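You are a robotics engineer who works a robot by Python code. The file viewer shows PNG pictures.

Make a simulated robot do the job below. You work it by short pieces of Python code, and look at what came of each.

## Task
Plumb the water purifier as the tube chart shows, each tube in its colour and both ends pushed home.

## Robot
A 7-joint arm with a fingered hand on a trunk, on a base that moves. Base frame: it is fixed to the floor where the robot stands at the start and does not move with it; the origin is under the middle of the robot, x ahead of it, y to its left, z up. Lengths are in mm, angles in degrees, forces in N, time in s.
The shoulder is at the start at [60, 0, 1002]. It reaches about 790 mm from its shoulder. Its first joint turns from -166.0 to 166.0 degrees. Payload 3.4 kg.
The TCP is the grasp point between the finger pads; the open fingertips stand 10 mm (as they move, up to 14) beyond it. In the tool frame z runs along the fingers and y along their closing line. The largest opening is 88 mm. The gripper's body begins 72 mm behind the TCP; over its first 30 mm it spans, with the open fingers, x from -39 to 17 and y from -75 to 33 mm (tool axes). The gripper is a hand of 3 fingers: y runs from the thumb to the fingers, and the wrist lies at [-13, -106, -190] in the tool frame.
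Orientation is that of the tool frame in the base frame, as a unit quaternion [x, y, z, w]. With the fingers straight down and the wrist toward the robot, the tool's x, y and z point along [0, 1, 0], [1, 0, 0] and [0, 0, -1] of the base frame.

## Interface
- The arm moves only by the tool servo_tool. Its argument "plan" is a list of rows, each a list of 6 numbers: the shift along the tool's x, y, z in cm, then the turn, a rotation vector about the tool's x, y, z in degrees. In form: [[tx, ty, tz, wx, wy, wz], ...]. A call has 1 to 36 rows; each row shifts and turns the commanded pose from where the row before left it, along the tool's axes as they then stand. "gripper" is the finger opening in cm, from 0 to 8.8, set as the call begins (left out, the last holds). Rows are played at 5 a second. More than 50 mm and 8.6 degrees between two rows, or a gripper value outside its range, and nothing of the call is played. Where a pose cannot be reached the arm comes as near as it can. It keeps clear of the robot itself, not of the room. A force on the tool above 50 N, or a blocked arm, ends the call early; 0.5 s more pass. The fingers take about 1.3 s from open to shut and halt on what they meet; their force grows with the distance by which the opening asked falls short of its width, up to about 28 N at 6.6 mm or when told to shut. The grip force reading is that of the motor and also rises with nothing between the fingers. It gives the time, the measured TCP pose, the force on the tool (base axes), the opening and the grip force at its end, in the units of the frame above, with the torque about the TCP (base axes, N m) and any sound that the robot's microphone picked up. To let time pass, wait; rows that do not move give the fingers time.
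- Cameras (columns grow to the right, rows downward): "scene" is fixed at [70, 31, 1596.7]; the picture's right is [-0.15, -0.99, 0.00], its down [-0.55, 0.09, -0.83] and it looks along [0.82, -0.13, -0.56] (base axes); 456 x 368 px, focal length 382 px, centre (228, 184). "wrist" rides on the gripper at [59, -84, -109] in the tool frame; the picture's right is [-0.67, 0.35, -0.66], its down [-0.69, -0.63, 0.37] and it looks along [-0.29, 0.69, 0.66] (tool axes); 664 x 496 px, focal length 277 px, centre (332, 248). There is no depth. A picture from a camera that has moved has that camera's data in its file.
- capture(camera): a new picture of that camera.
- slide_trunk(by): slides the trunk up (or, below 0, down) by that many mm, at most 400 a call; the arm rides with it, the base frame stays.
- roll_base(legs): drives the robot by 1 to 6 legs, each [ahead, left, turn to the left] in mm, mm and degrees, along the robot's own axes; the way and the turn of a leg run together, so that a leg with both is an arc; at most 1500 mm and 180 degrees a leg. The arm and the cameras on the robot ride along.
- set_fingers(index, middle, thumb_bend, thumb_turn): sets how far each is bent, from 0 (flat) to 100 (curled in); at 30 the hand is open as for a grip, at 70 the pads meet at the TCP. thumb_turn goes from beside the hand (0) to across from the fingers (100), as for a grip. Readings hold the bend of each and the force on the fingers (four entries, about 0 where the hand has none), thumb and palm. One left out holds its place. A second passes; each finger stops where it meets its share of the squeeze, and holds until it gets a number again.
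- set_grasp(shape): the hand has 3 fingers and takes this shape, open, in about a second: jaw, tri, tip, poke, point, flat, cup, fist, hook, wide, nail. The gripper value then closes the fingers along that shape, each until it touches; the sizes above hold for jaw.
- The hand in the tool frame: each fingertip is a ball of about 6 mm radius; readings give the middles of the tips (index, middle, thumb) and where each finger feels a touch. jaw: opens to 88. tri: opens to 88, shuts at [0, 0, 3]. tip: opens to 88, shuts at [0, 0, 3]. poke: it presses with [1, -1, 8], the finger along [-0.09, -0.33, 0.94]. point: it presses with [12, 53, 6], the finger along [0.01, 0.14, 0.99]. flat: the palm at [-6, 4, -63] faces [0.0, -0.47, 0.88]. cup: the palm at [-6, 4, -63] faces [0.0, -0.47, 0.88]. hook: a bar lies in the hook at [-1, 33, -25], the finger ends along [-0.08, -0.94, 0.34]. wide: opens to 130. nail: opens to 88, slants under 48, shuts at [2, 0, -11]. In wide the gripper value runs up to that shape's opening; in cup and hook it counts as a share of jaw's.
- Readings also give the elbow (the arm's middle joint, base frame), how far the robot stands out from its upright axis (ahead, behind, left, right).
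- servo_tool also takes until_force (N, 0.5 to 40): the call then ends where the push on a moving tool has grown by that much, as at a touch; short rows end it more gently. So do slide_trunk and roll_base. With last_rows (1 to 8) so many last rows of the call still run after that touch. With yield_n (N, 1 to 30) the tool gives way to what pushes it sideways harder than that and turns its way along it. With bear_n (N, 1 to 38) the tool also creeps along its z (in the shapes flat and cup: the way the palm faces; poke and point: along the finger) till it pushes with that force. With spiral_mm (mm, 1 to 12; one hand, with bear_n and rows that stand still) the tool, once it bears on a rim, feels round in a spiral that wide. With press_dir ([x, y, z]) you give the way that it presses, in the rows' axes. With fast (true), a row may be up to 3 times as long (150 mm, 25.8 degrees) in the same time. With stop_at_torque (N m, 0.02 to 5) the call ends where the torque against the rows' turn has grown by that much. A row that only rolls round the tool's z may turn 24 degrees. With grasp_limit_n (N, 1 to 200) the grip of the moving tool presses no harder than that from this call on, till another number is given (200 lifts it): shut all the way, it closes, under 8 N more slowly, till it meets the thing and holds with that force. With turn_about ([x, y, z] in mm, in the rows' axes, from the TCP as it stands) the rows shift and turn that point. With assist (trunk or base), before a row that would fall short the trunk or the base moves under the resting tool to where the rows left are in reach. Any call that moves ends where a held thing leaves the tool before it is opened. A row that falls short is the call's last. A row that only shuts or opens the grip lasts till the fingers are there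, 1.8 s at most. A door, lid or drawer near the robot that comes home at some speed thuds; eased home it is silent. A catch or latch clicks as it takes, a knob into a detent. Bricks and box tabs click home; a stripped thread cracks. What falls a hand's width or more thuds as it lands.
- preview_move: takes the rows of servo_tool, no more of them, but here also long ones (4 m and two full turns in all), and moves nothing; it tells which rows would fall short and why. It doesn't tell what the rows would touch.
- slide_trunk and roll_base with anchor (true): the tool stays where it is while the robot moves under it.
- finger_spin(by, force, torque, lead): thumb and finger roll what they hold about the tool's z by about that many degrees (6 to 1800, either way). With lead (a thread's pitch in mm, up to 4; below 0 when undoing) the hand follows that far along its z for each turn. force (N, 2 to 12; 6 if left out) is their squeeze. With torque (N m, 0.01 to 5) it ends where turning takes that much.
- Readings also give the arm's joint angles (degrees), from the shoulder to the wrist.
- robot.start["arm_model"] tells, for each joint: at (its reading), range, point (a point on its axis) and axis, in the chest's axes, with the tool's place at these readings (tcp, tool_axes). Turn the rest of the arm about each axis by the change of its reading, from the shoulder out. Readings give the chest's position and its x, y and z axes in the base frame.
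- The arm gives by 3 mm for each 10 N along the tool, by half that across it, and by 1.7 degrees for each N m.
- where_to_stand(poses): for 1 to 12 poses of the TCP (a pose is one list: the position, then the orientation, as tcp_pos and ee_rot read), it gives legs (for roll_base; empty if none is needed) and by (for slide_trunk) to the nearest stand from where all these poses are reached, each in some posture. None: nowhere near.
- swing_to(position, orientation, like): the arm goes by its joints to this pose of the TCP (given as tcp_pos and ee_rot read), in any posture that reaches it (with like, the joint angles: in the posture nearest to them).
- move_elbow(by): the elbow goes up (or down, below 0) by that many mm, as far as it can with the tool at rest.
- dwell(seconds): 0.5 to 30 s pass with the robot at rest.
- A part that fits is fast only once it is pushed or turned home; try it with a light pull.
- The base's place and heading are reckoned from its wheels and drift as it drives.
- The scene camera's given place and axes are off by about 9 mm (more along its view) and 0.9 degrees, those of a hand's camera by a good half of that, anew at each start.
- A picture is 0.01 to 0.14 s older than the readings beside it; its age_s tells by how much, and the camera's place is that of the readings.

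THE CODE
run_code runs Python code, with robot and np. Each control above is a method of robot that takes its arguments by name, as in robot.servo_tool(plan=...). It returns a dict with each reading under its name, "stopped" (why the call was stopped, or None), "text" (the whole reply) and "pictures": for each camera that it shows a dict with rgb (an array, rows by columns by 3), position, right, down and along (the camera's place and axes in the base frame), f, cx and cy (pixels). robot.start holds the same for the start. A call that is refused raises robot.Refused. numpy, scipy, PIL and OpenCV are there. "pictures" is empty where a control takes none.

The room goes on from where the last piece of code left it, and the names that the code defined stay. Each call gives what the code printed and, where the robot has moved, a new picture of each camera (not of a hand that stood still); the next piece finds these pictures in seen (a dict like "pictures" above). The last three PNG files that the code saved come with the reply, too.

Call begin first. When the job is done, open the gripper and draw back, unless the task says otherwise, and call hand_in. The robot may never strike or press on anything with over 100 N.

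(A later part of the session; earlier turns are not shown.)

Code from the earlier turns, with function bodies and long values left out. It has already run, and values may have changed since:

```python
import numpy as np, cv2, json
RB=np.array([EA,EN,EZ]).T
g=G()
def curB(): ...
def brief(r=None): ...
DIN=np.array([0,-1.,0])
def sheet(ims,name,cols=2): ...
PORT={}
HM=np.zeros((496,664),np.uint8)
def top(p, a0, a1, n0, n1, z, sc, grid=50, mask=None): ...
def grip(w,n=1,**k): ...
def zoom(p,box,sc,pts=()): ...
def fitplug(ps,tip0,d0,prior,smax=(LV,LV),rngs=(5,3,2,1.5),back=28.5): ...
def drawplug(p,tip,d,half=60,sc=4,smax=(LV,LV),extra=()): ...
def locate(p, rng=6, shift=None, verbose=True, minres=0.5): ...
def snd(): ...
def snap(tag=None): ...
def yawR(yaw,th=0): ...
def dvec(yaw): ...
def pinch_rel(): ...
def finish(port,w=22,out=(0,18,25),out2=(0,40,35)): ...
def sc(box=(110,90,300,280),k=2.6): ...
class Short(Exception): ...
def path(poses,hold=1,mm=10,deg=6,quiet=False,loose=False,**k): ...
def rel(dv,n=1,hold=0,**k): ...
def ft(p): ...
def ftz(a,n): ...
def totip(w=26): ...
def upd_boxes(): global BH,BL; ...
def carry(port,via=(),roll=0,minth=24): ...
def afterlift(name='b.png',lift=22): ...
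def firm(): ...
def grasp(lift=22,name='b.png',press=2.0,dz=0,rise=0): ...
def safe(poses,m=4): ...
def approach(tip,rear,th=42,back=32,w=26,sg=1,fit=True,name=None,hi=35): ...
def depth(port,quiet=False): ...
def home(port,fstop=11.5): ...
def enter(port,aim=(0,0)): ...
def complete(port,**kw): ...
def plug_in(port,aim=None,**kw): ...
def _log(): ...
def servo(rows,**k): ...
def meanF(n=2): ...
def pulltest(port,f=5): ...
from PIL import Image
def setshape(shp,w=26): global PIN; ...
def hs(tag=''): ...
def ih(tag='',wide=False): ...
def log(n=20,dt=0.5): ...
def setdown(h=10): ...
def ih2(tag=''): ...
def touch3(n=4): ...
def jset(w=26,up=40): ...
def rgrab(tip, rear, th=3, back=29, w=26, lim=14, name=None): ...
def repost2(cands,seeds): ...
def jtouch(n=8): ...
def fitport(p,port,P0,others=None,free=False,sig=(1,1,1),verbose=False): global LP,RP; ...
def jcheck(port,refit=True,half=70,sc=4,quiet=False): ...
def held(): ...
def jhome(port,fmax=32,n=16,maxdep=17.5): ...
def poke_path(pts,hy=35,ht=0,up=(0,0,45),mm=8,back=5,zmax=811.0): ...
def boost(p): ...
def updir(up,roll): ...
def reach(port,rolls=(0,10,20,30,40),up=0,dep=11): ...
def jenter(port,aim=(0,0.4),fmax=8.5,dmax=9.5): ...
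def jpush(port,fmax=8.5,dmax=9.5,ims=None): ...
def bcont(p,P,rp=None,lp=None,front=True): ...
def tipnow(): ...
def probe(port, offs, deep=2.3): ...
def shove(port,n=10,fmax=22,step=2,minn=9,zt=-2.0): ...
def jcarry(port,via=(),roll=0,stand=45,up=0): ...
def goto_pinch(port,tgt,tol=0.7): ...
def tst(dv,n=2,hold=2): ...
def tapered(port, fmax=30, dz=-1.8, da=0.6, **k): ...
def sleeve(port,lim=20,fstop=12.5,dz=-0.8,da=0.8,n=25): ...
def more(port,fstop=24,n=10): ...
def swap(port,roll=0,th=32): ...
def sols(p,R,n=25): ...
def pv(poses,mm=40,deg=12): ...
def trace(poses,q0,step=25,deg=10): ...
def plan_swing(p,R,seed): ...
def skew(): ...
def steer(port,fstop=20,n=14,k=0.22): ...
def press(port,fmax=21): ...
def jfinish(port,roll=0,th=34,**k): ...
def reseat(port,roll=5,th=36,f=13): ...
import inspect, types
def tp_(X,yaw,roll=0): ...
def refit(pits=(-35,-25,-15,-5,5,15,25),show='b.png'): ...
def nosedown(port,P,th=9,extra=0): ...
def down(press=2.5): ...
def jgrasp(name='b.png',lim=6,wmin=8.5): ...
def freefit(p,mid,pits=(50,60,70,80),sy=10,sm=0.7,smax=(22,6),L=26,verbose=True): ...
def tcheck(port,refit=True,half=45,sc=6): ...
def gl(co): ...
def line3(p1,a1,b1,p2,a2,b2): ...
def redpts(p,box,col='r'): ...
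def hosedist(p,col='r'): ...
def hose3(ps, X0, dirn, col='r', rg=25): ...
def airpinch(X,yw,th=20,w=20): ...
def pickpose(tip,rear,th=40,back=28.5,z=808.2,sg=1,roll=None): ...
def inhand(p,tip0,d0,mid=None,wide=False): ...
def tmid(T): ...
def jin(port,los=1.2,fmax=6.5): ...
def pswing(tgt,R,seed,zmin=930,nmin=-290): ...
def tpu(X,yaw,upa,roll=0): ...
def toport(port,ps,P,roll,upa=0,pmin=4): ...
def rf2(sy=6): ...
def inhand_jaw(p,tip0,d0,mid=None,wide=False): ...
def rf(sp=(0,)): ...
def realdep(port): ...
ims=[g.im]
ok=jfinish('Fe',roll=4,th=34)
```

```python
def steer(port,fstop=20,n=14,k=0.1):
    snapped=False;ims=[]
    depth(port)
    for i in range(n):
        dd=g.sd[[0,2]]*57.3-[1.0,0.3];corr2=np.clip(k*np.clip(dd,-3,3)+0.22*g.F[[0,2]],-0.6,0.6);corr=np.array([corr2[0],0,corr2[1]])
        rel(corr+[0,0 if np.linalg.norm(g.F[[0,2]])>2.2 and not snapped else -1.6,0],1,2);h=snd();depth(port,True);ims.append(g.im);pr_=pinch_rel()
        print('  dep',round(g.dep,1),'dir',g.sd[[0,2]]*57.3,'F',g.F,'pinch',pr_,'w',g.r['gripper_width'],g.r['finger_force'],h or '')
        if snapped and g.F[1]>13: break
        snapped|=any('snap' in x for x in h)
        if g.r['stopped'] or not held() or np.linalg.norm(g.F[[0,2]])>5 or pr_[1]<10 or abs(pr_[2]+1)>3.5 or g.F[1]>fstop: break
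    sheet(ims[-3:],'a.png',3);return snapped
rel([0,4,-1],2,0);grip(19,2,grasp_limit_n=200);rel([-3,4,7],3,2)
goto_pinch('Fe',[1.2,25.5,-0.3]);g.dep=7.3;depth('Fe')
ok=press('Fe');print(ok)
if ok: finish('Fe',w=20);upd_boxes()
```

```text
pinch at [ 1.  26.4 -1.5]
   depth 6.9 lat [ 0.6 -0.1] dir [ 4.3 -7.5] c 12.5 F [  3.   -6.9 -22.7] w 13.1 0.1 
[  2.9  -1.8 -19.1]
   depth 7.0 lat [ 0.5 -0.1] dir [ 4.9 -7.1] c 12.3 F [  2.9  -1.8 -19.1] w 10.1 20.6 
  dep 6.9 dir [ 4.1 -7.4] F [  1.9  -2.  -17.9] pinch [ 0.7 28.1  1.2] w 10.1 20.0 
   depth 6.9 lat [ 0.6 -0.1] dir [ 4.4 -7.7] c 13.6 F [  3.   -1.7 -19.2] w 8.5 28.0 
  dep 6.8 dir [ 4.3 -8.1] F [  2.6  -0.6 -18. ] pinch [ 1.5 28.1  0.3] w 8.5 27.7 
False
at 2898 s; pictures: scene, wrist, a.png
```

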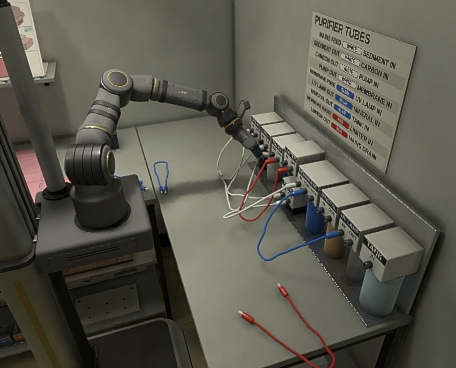

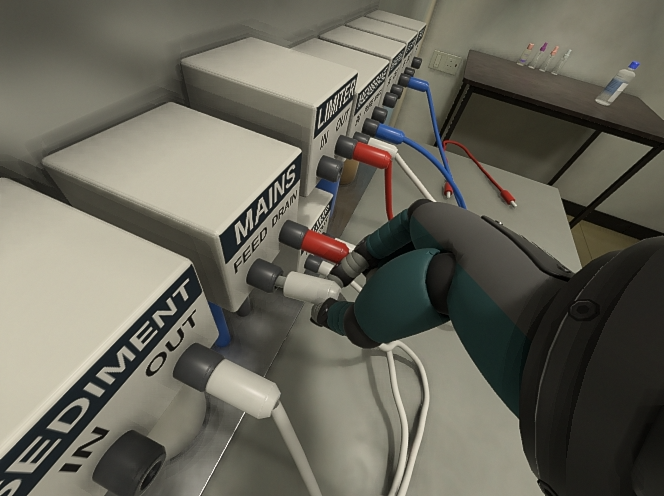

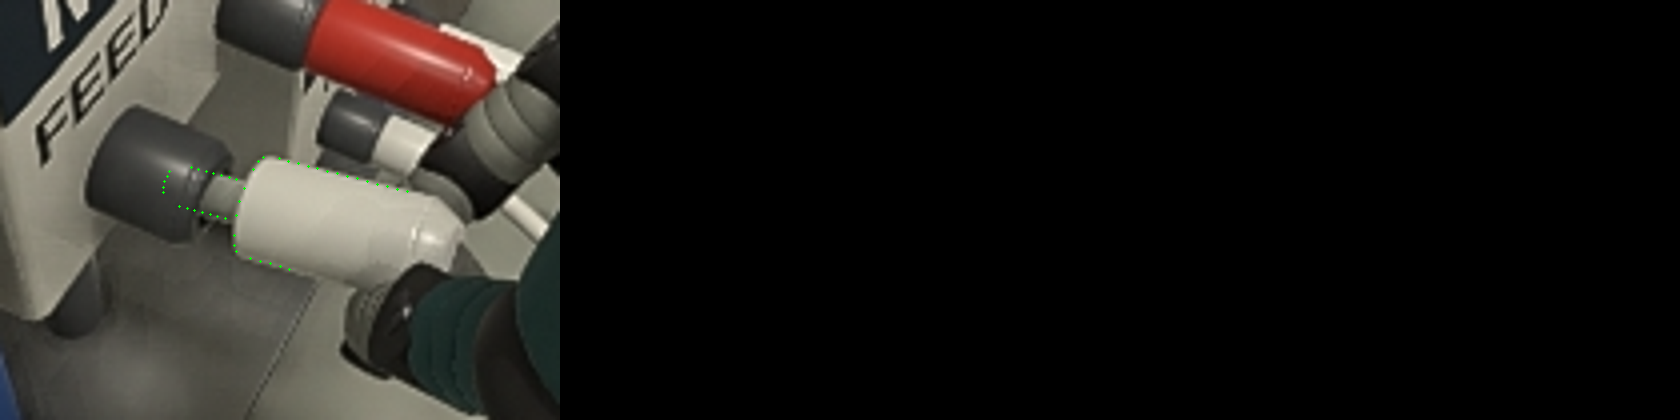

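```python
g.falls.append('Fe plug levered 22N')
for i in range(6):
    rel([0,0,-1.5],1,1);F=np.array(g.r['force'])@RB;print(F,pinch_rel())
    if F[2]>-2.5: break
grip(22,4,grasp_limit_n=200);hs();print(np.array(g.r['force'])@RB);depth('Fe');Image.fromarray(g.im).save('a.png')
```

```text
[  2.5  -1.  -15.3] [ 1.6 28.1 -0. ]
[  2.5  -0.8 -14.3] [ 0.6 27.7 -1.2]
[  3.2  -0.6 -11.3] [ 0.7 27.9 -1.7]
[ 3.4 -0.3 -9.9] [ 1.  28.7 -3.1]
[  5.2  -0.2 -10.3] [ 0.8 29.1 -3.5]
[  0.3   2.2 -12.7] [-1.8 29.4 -4.9]
 t 2904.2 w 20.6 ff 0.1 [0.0, 0.0, 0.1, 0.0, 0.0] touch None tips [0.3, 17.9, 3.6] [0.3, -17.3, 3.5] 
[-0.5  0.6  0.2]
   depth 6.3 lat [0.1 0.1] dir [ 1.9 -2. ] c 11.1 F [ 0.   0.2 -1.4] w 20.6 0.1
at 2904 s; pictures: scene, wrist, a.png
```

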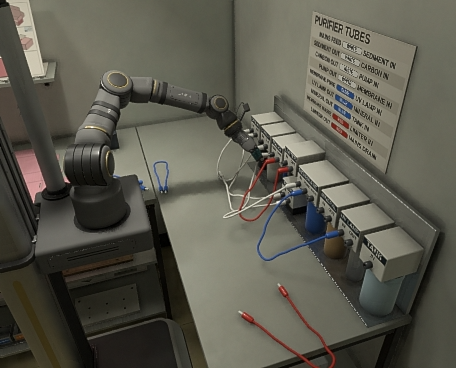

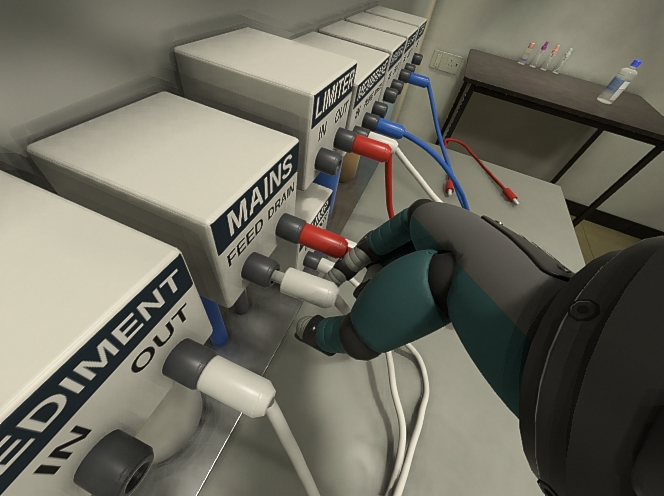

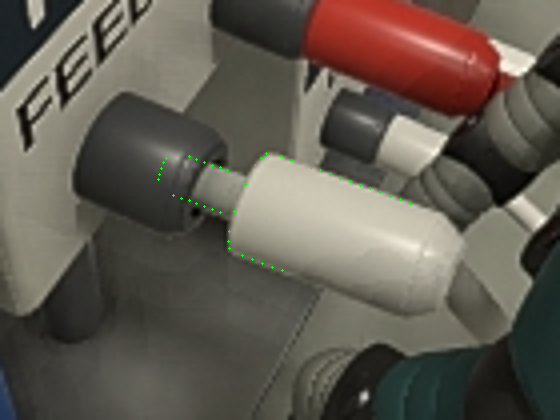

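```python
def goto_pinch(port,tgt,tol=0.7):
    for i in range(7):
        p=snap();f=locate(p,minres=0.35,verbose=False)
        if f: g.P=f(PORT[port])
        e=np.array(tgt)-pinch_rel()
        if np.linalg.norm(e[[0,2]])<tol and abs(e[1])<1.5 or i==6: break
        rel(e*(0.8 if i else 0.9),int(np.linalg.norm(e)/4)+1,2)
        F=np.array(g.r['mean force'])@RB
        if np.linalg.norm(F)>3.5: raise Short('force while lining up %s'%F)
    print('pinch at',pinch_rel());return p
print(pinch_rel())
goto_pinch('Fe',[1.0,26,-0.5]);g.dep=6.5;depth('Fe');im0=g.im
grip(0,4,grasp_limit_n=14);meanF();depth('Fe');hs();print(pinch_rel())
sheet([im0,g.im],'a.png',2)
```

```text
[ 0.  29.8 -6.3]
pinch at [ 1.  26.1 -1.1]
   depth 6.4 lat [ 0.2 -0. ] dir [ 2.4 -1.9] c 8.5 F [-0.1  0.2  0.1] w 20.6 0.1 
   depth 6.4 lat [ 0.3 -0. ] dir [ 1.6 -5.8] c 10.1 F [-0.6  0.   0.3] w 8.4 6.2 
 t 2909.4 w 8.4 ff 6.2 [6.2, 0.0, 0.1, 0.0, 4.9] touch [[1.7, 5.4, 1.5], None, [2.1, -6.2, -0.9]] tips [1.3, 7.5, 2.9] [0.0, -10.9, 2.0] 
[ 0.9 26.2 -0.8]
at 2909 s; pictures: scene, wrist, a.png
```

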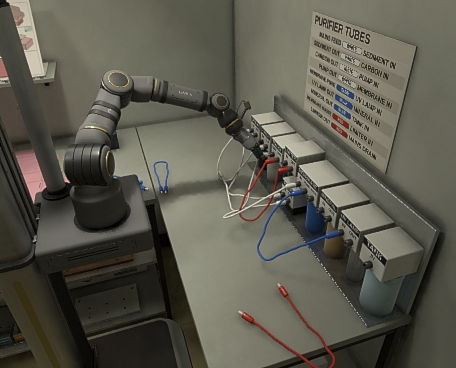

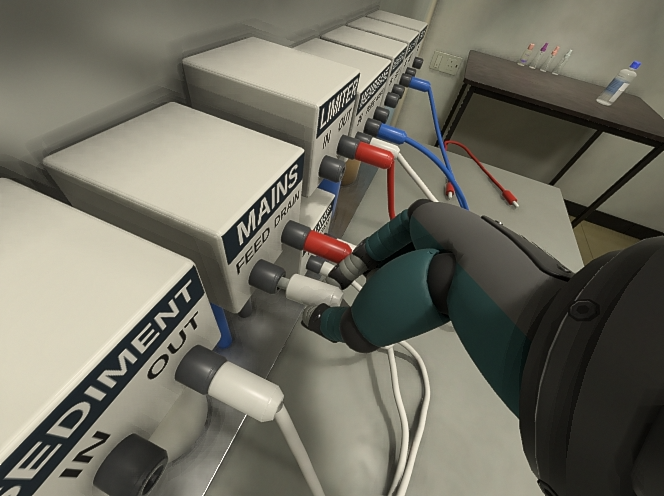

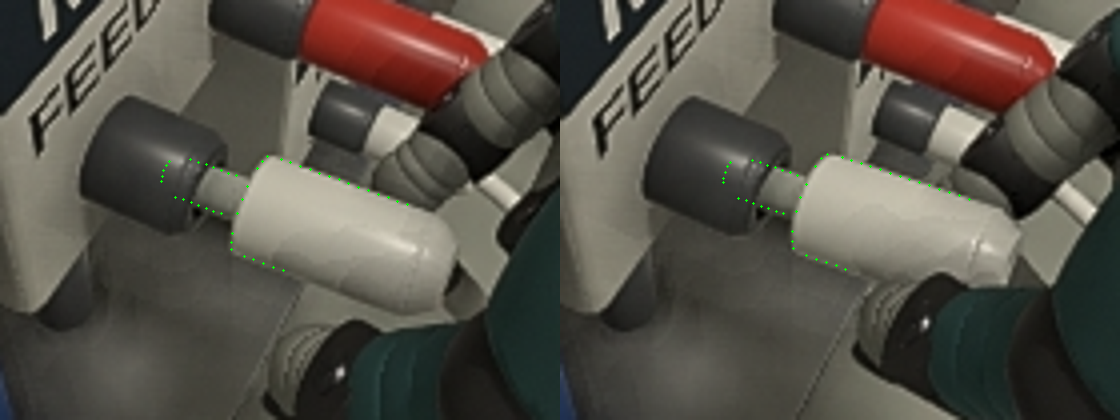

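```python
def tdiff():
    T=g.r.get('touch');F_=np.array(g.r['fingertips'])
    return [None if not(T and T[i]) else np.round(np.array(T[i])-F_[i],1) for i in (0,2)]
grip(20,4,grasp_limit_n=200);hs()
rel([0,0,3],2,2);depth('Fe');im0=g.im
grip(0,4,grasp_limit_n=14);meanF();depth('Fe');hs();print(pinch_rel(),tdiff())
sheet([im0,g.im],'a.png',2)
```

```text
t 2911.5 w 21.7 ff 0.0 [0.0, 0.0, 0.0, 0.0, 0.0] touch None tips [-0.5, 16.0, 3.4] [-0.2, -17.2, 1.9] 
   depth 5.8 lat [ 0.1 -0. ] dir [ 0.  -3.7] c 9.9 F [-0.1  0.5 -0.2] w 21.7 0.0 
   depth 6.0 lat [0.1 0. ] dir [ 0.7 -2.3] c 8.4 F [-0.3  0.  -0.1] w 12.3 13.8 
 t 2914.7 w 12.3 ff 13.8 [12.1, 0.1, 0.1, 0.0, 11.8] touch [[0.1, 7.9, 3.1], None, [1.2, -6.5, 2.7]] tips [-0.3, 10.8, 2.8] [0.9, -10.6, 2.1] 
[ 0.9 26.6  3. ] [array([ 0.4, -2.9,  0.3]), array([0.3, 4.1, 0.6])]
at 2915 s; pictures: scene, wrist, a.png
```

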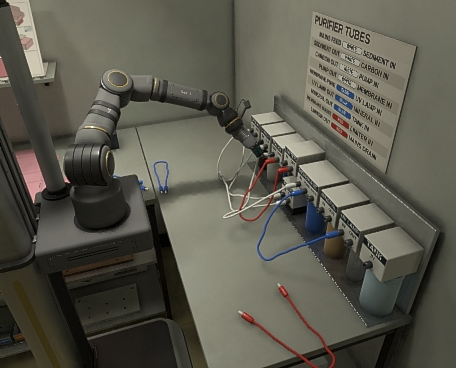

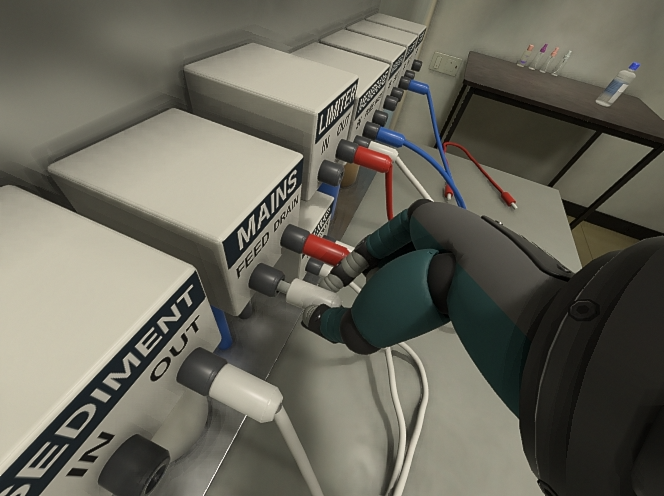

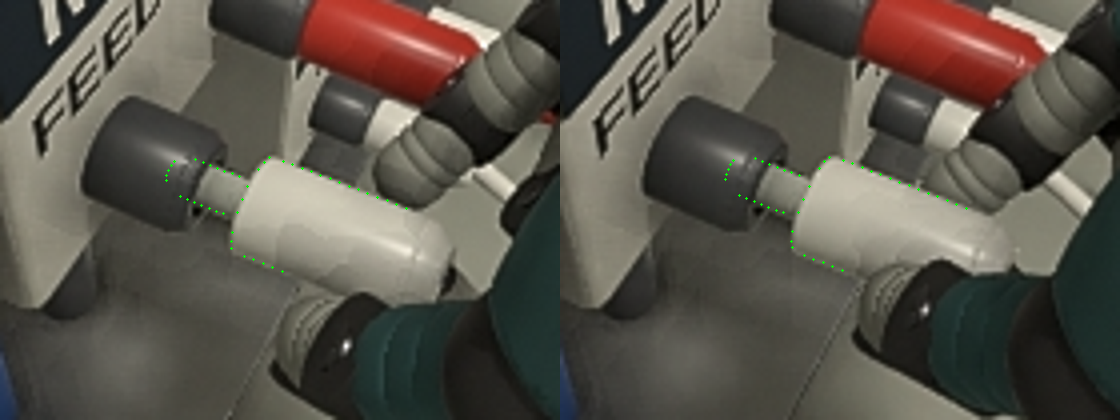

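```python
src=inspect.getsource(steer);exec(src.replace("    depth(port)\n","    depth(port);z0=pinch_rel()[2]\n").replace("abs(pr_[2]+1)>3.5","abs(pr_[2]-z0)>3.5"))
ok=press('Fe');print(ok)
if ok: finish('Fe',w=20);upd_boxes()
```

```text
[ 0.3 -0.7 -0.2]
   depth 6.0 lat [0.1 0.1] dir [ 0.9 -2.2] c 9.2 F [ 0.3 -0.7 -0.2] w 11.4 19.4 
  dep 5.7 dir [ 0.6 -4.9] F [ 0.1  1.9 -0.5] pinch [ 0.6 26.   3.4] w 11.4 19.7 
  dep 6.3 dir [ 2.2 -2.9] F [-0.9  5.3 -0.1] pinch [ 0.8 25.3  3.2] w 11.4 19.5 
  dep 6.7 dir [ 1.1 -3.2] F [-0.4  5.8 -0.1] pinch [ 0.5 24.4  2.4] w 11.4 19.8 
  dep 6.9 dir [ 2.4 -2.6] F [0.1 8.  0.2] pinch [-0.  23.8  2.4] w 11.4 20.5 
  dep 7.0 dir [ 2.7 -2.6] F [-0.9  9.8 -0. ] pinch [-0.3 23.2  2.7] w 11.0 20.0 
   depth 7.1 lat [ 0.3 -0. ] dir [ 2.9 -2.9] c 7.6 F [-0.6 11.1  0.3] w 10.6 27.9 
  dep 7.6 dir [ 2.8 -1.7] F [-1.9 13.5 -0.1] pinch [-0.2 22.4  2.1] w 10.6 28.5 
  dep 8.8 dir [ 1.6 -1.6] F [-1.7 14.4 -0.6] pinch [ 0.3 21.4  1.7] w 10.6 28.5 
  dep 8.9 dir [ 1.5 -2.5] F [-0.2 17.   0.1] pinch [-0.1 20.8  1.6] w 10.4 28.2 
   ** 2923.7 heard: snap
  dep 13.2 dir [ 2.5 -1. ] F [ 0.2 14.1 -0.1] pinch [-0.5 16.5  0.9] w 10.3 28.0 ['heard: snap']
  dep 13.3 dir [ 3.  -0.9] F [-1.3 12.6 -0.1] pinch [-0.2 16.2  1.3] w 10.1 28.3 
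  dep 13.3 dir [ 2.4 -1.7] F [-1.6 15.1 -0.2] pinch [-0.1 15.2  1.4] w 10.0 28.2 
True
seat [  0.1 -13.4   0. ] [  0.1 -57.3  -0.4] 8.4
DONE ['Mp', 'Ui', 'Po', 'Mi', 'Pi', 'Co', 'So', 'Ci', 'Dr', 'Lo', 'Fe']
at 2932 s; pictures: scene, wrist, a.png, b.png
```

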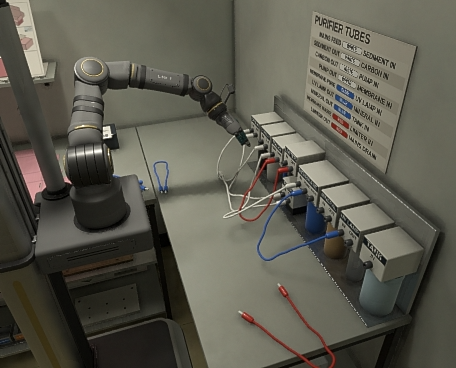

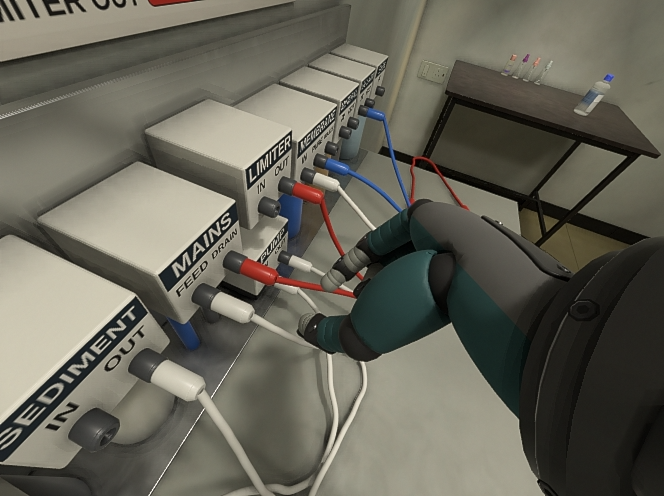

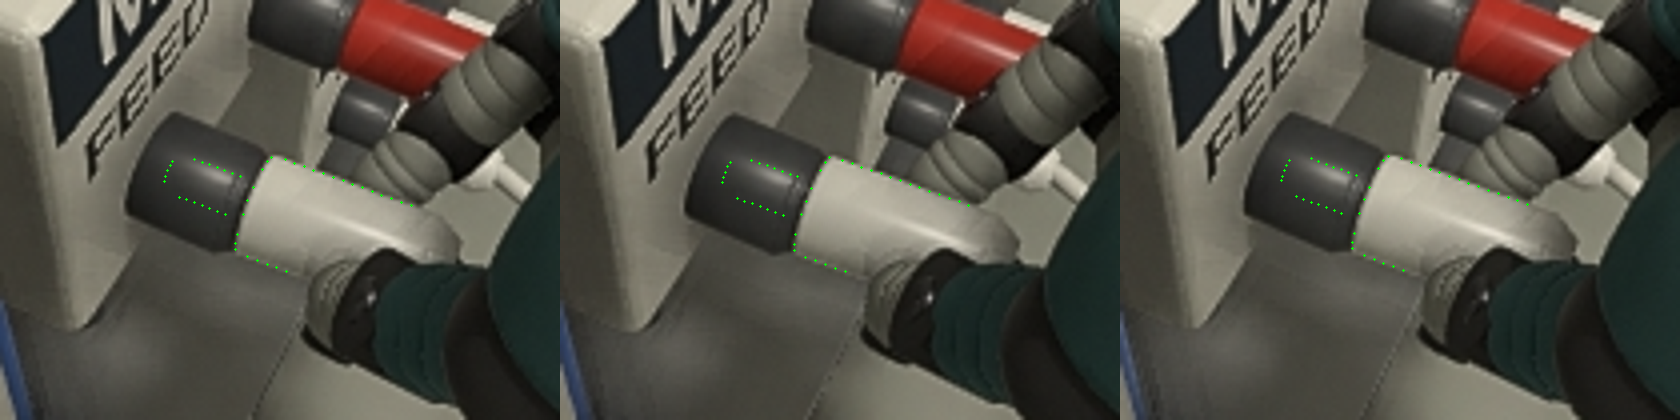

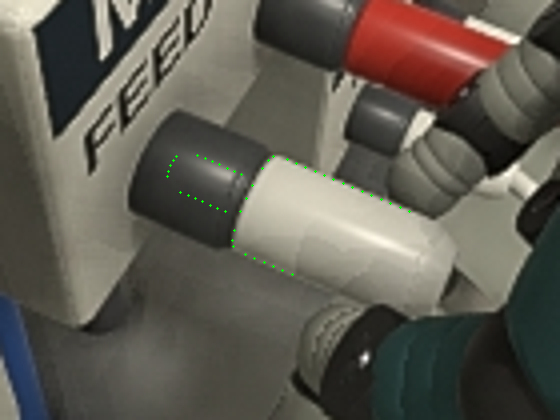

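```python
path(safe([([-90,-230,1010],yawR(25,22)),([-20,-200,950],yawR(70,12))]),mm=20,deg=6,hold=2)
pA=snap();Image.fromarray(top(pA,-160,160,-380,-80,806,3,20)).save('a.png')
Image.fromarray(sc((170,110,320,260),5)).save('c.png')
```

```text
t 2934.7 B [ -19.  -200.4  947.8] F [-0.4  0.9  0.7] w 21.3 ff 0.0 q [-92.  31. -58. 121.  -8.  14.  75.]
at 2935 s; pictures: scene, wrist, a.png, c.png
```

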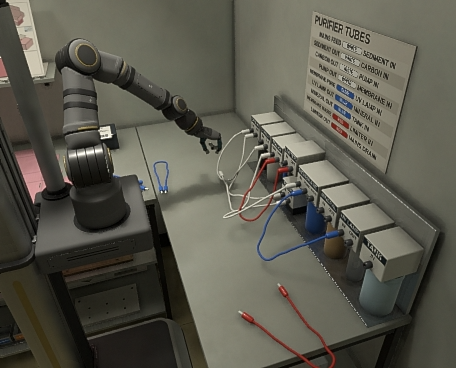

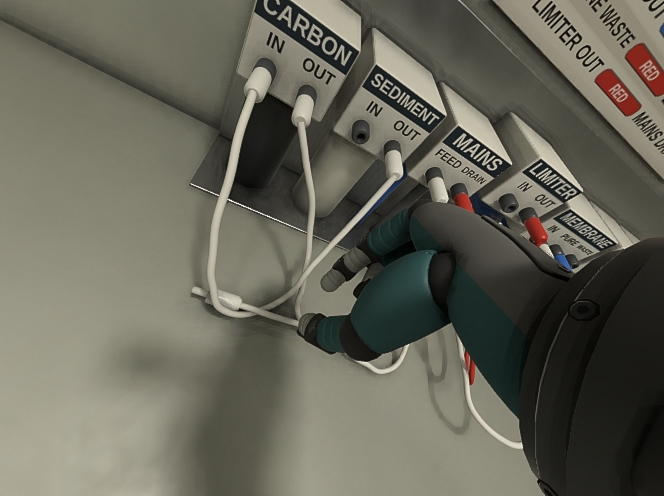

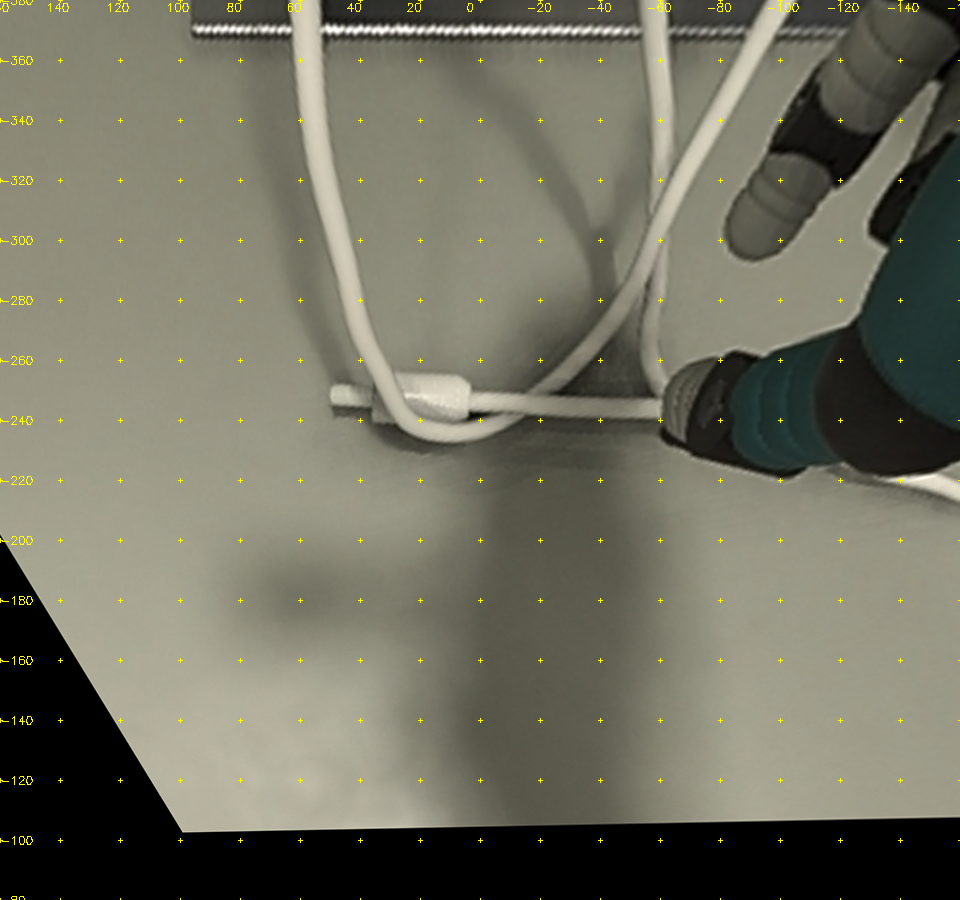

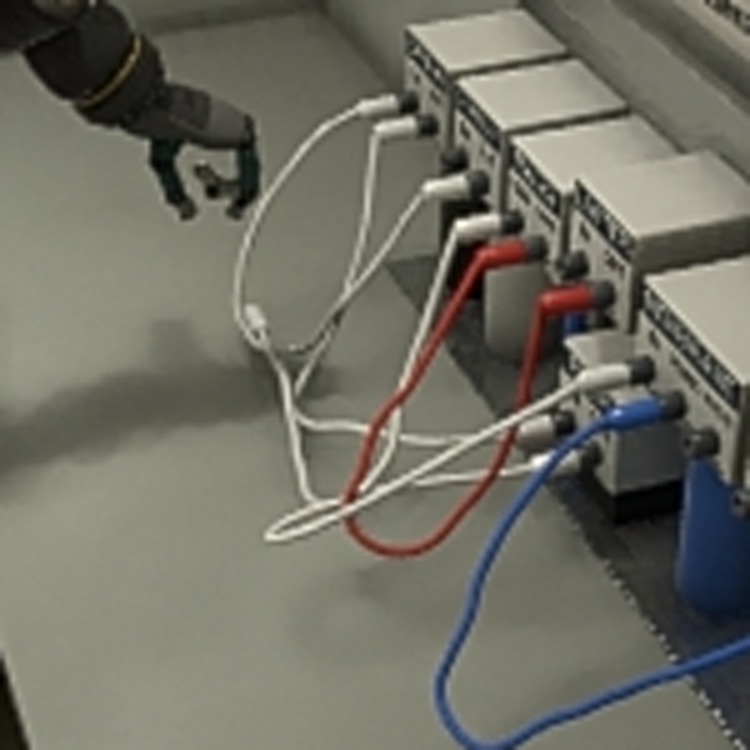

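```python
def hosedist(p,col='r'):
    from scipy.ndimage import distance_transform_edt as edt
    if col=='w':
        gr=cv2.cvtColor(np.asarray(p['rgb']),cv2.COLOR_RGB2GRAY);m=(gr.astype(int)>cv2.medianBlur(gr,41).astype(int)+12)&(HM==0)
    else: m=redpts(p,None,col)
    return edt(m)-edt(~m)
path(safe([([-55,-195,900],yawR(95,10))]),mm=15,deg=6,hold=2);pB=snap()
path(safe([([-100,-225,925],yawR(25,18))]),mm=15,deg=6,hold=2);pC=snap();print(pB['position'],pC['position'])
for X0 in ([-10,-235,825],[-30,-235,825],[-50,-232,820],[-70,-228,815],[-90,-225,812]): print(hose3([pB,pC],np.array(X0,float),dvec(85),'w',rg=18))
sheet([top(pB,-150,60,-300,-170,820,4,20),top(pC,-150,60,-300,-170,820,4,20)],'a.png',1)
```

```text
t 2936.4 B [ -54.7 -195.3  899.1] F [ 0.1  0.1 -0.7] w 21.3 ff 0.1 q [-57.  24. -31. 129. -25.  -8.  57.] 
t 2939.4 B [-100.8 -225.4  924.6] F [-0.5  0.1 -0.4] w 21.3 ff 0.0 q [-93.  55. -69. 115.  18.  33.  96.] 
[ -20.6 -103.2 1023.8] [  -9.8 -210.  1053.7]
(array([ -10.3, -239. ,  821. ]), np.float64(6.3))
(array([ -30.3, -238. ,  820.5]), np.float64(6.3))
(array([ -50.5, -238. ,  819.5]), np.float64(5.6))
(array([ -70.7, -235.5,  819.5]), np.float64(4.7))
(array([ -90.8, -234. ,  794. ]), np.float64(-8.5))
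at 2939 s; pictures: scene, wrist, a.png
```

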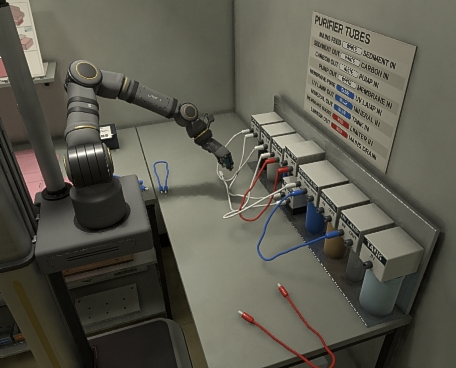

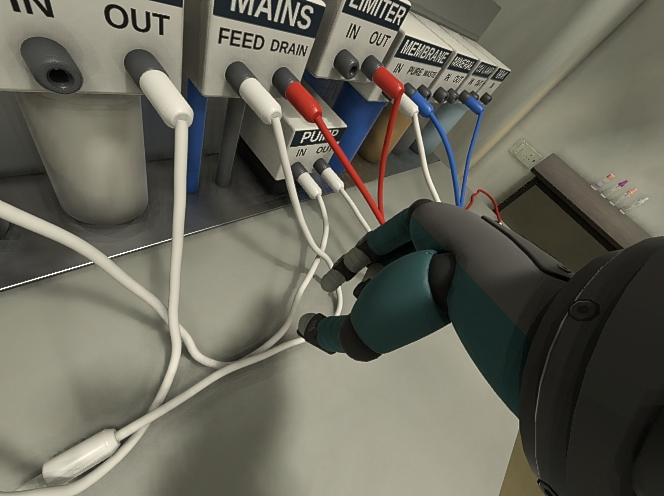

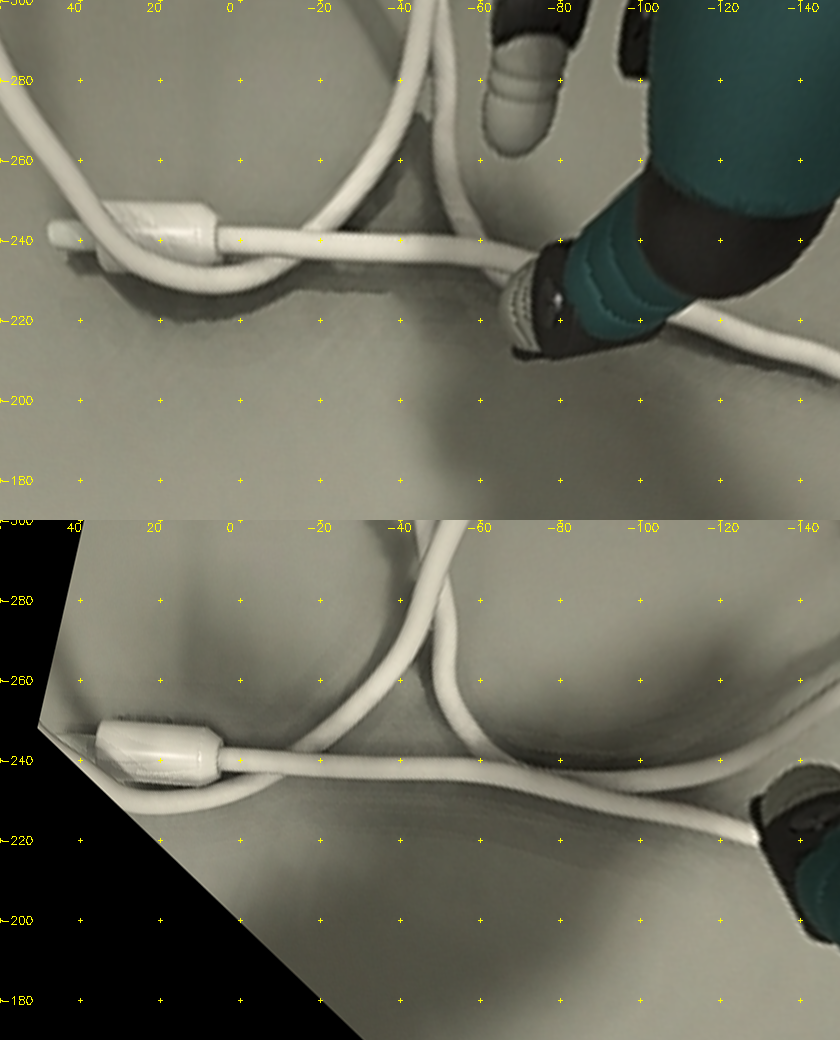

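```python
path(safe([([-50,-215,880],yawR(88,10))]),mm=15,deg=6,hold=0,quiet=True)
ok=airpinch([-39,-238,819],88,th=10,w=16);print(ok)
```

```text
clear (47.8, 5, 'table')
t 2945.4 B [ -41.5 -238.6  822. ] F [ 0.8 -0.   0.4] w 17.7 ff 0.2 q [-55.  46. -29. 115. -12. -13.  58.] 
 t 2947.7 w 0.0 ff 10.6 [0.0, 0.1, 0.0, 0.1, 0.0] touch None tips [1.4, 5.0, 4.5] [0.0, -10.2, 4.6] 
True
at 2948 s; pictures: scene, wrist, a.png
```

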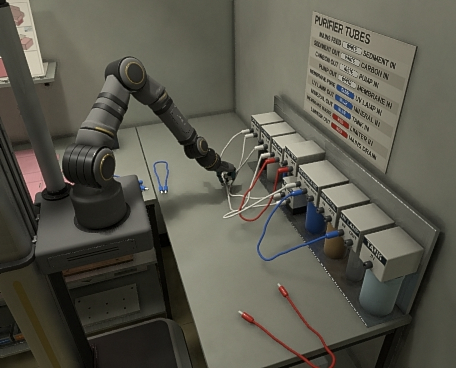

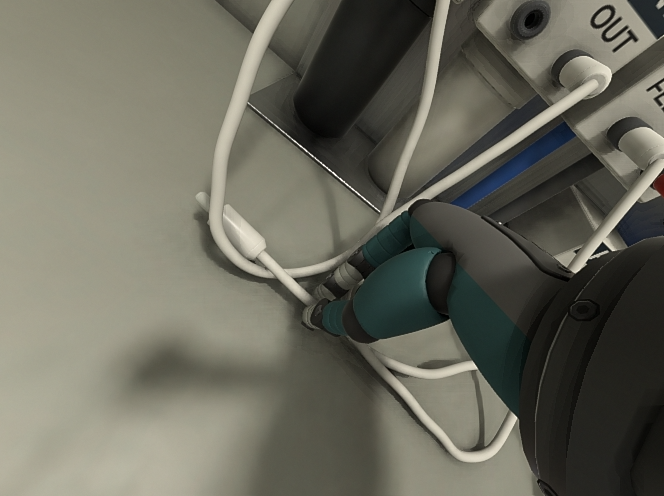

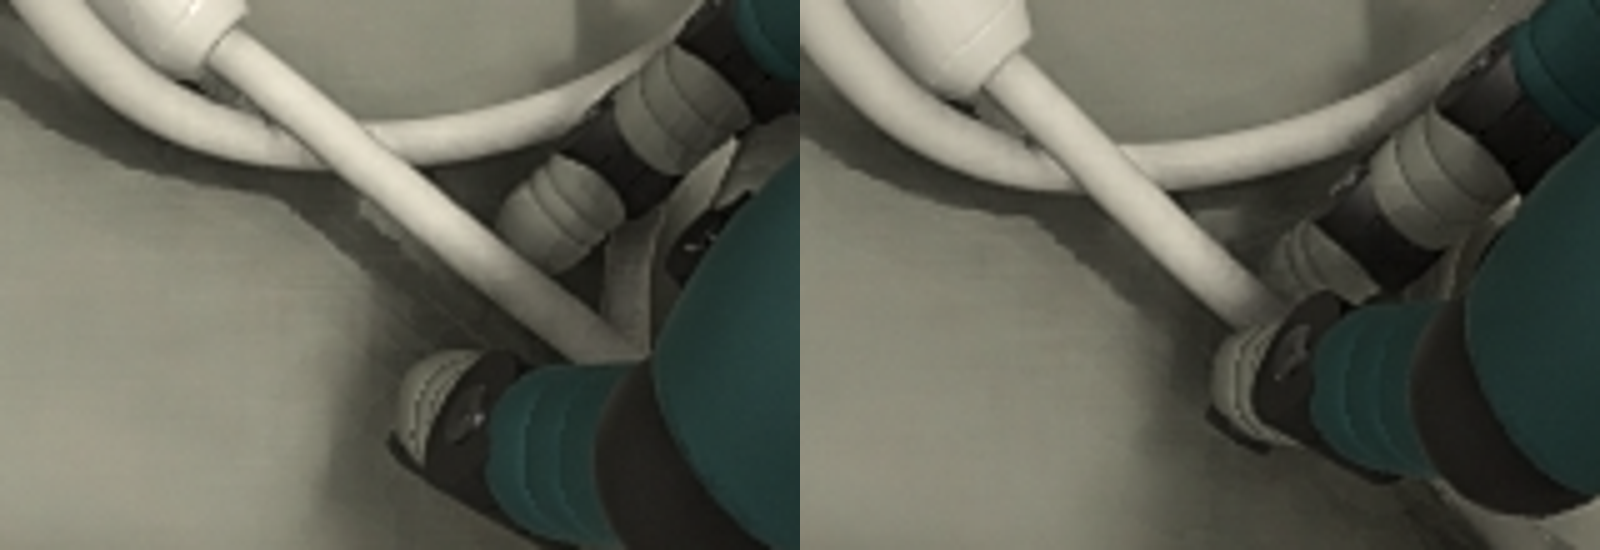

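```python
R=curB()[1]
path(safe([([-48,-236,832],R),([-85,-232,836],R),([-125,-222,834],R)]),mm=6,hold=2);hs()
Image.fromarray(zoom(snap(),(120,140,420,380),3)).save('a.png')
```

```text
t 2951.7 B [-122.6 -223.9  834.6] F [0.7 0.7 0.7] w 0.0 ff 9.5 q [-45.  39. -30. 127. -22. -21.  57.] 
 t 2951.7 w 0.0 ff 9.5 [0.0, 0.1, 0.0, 0.0, 0.0] touch None tips [1.4, 5.0, 4.5] [0.0, -10.2, 4.6]
at 2952 s; pictures: scene, wrist, a.png
```

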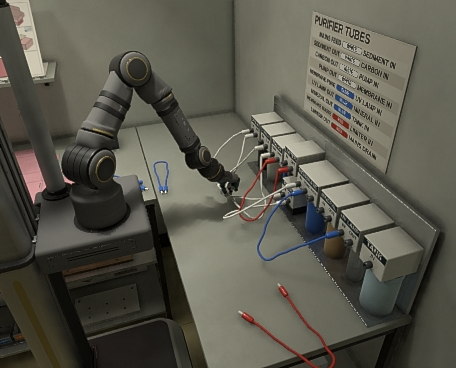

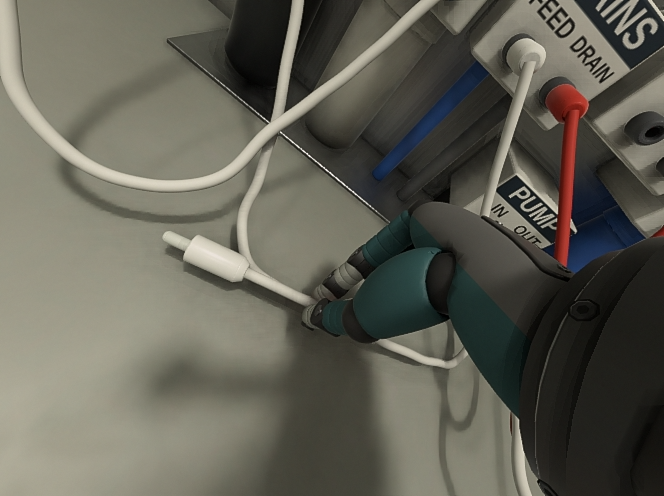

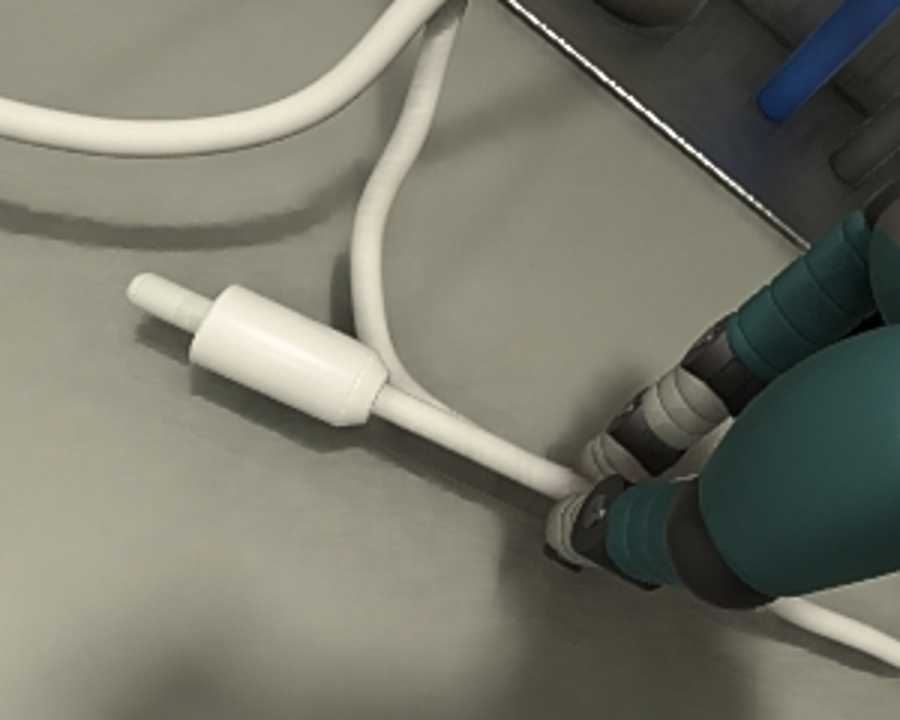

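```python
path(safe([([-130,-200,826],yawR(92,10)),([-132,-196,812.5],yawR(92,10)),([-120,-160,812.5],yawR(108,10)),([-100,-118,812.5],yawR(128,10))]),mm=6,deg=4,hold=1);hs()
p=snap();im0=top(p,-170,50,-220,0,807.7,3,20)
Image.fromarray(im0).save('a.png')
```

```text
t 2957.2 B [-101.1 -117.   813.9] F [-0.2 -0.3  0.5] w 0.0 ff 9.7 q [-42.  39. -29. 139. -50. -45.  42.] 
 t 2957.2 w 0.0 ff 9.7 [0.0, 0.1, 0.0, 0.1, 0.0] touch None tips [1.4, 5.0, 4.5] [0.0, -10.2, 4.6]
at 2957 s; pictures: scene, wrist, a.png
```

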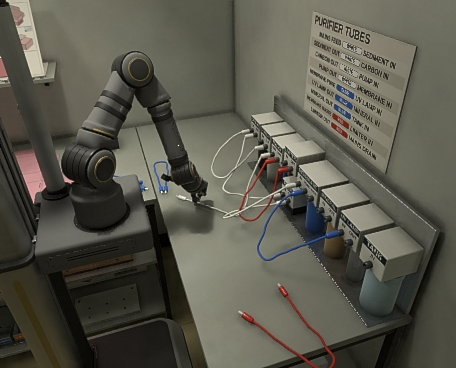

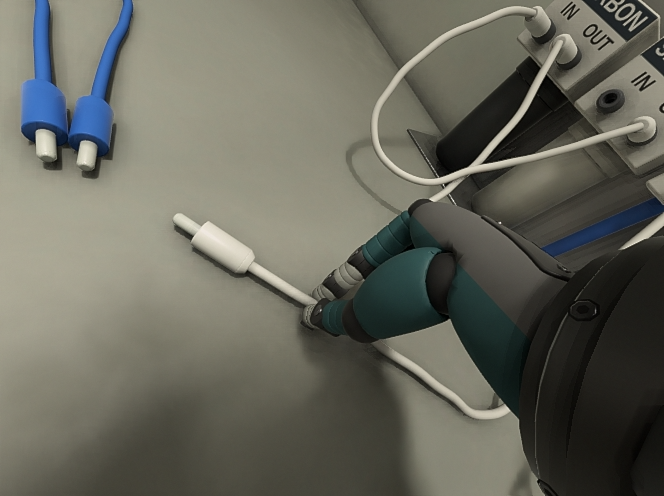

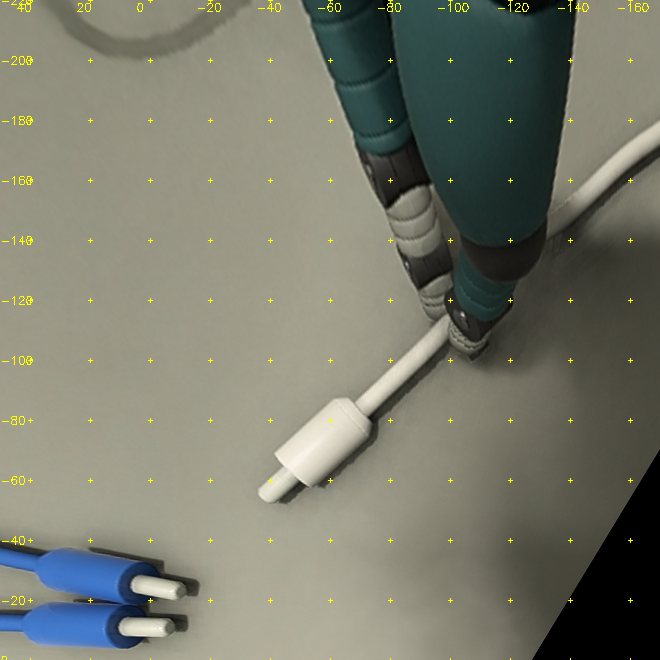

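```python
path(safe([([-104,-122,822],yawR(125,10)),([-135,-185,822],yawR(92,8)),([-135,-185,812],yawR(92,0))]),mm=8,deg=5,hold=1);brief()
path(safe([([-122,-155,812],yawR(108,0)),([-103,-122,812],yawR(126,0))]),mm=6,deg=4,hold=1);hs()
p=snap();Image.fromarray(top(p,-170,50,-220,0,807.7,3,20)).save('a.png')
```

```text
t 2960.3 B [-134.9 -184.7  811.4] F [ 0.3 -0.5  0.6] w 0.0 ff 9.7 q [-58.  44. -36. 132. -11. -22.  46.] 
t 2960.3 B [-134.9 -184.7  811.4] F [ 0.3 -0.5  0.6] w 0.0 ff 9.7 q [-58.  44. -36. 132. -11. -22.  46.] 
t 2963.3 B [-102.4 -124.5  811.6] F [-0.7 -1.1  0.9] w 0.0 ff 10.1 q [-57.  40. -35. 141. -33. -41.  34.] 
 t 2963.3 w 0.0 ff 10.1 [0.0, 0.0, 0.0, 0.0, 0.0] touch None tips [1.4, 5.0, 4.5] [0.0, -10.2, 4.6]
at 2963 s; pictures: scene, wrist, a.png
```

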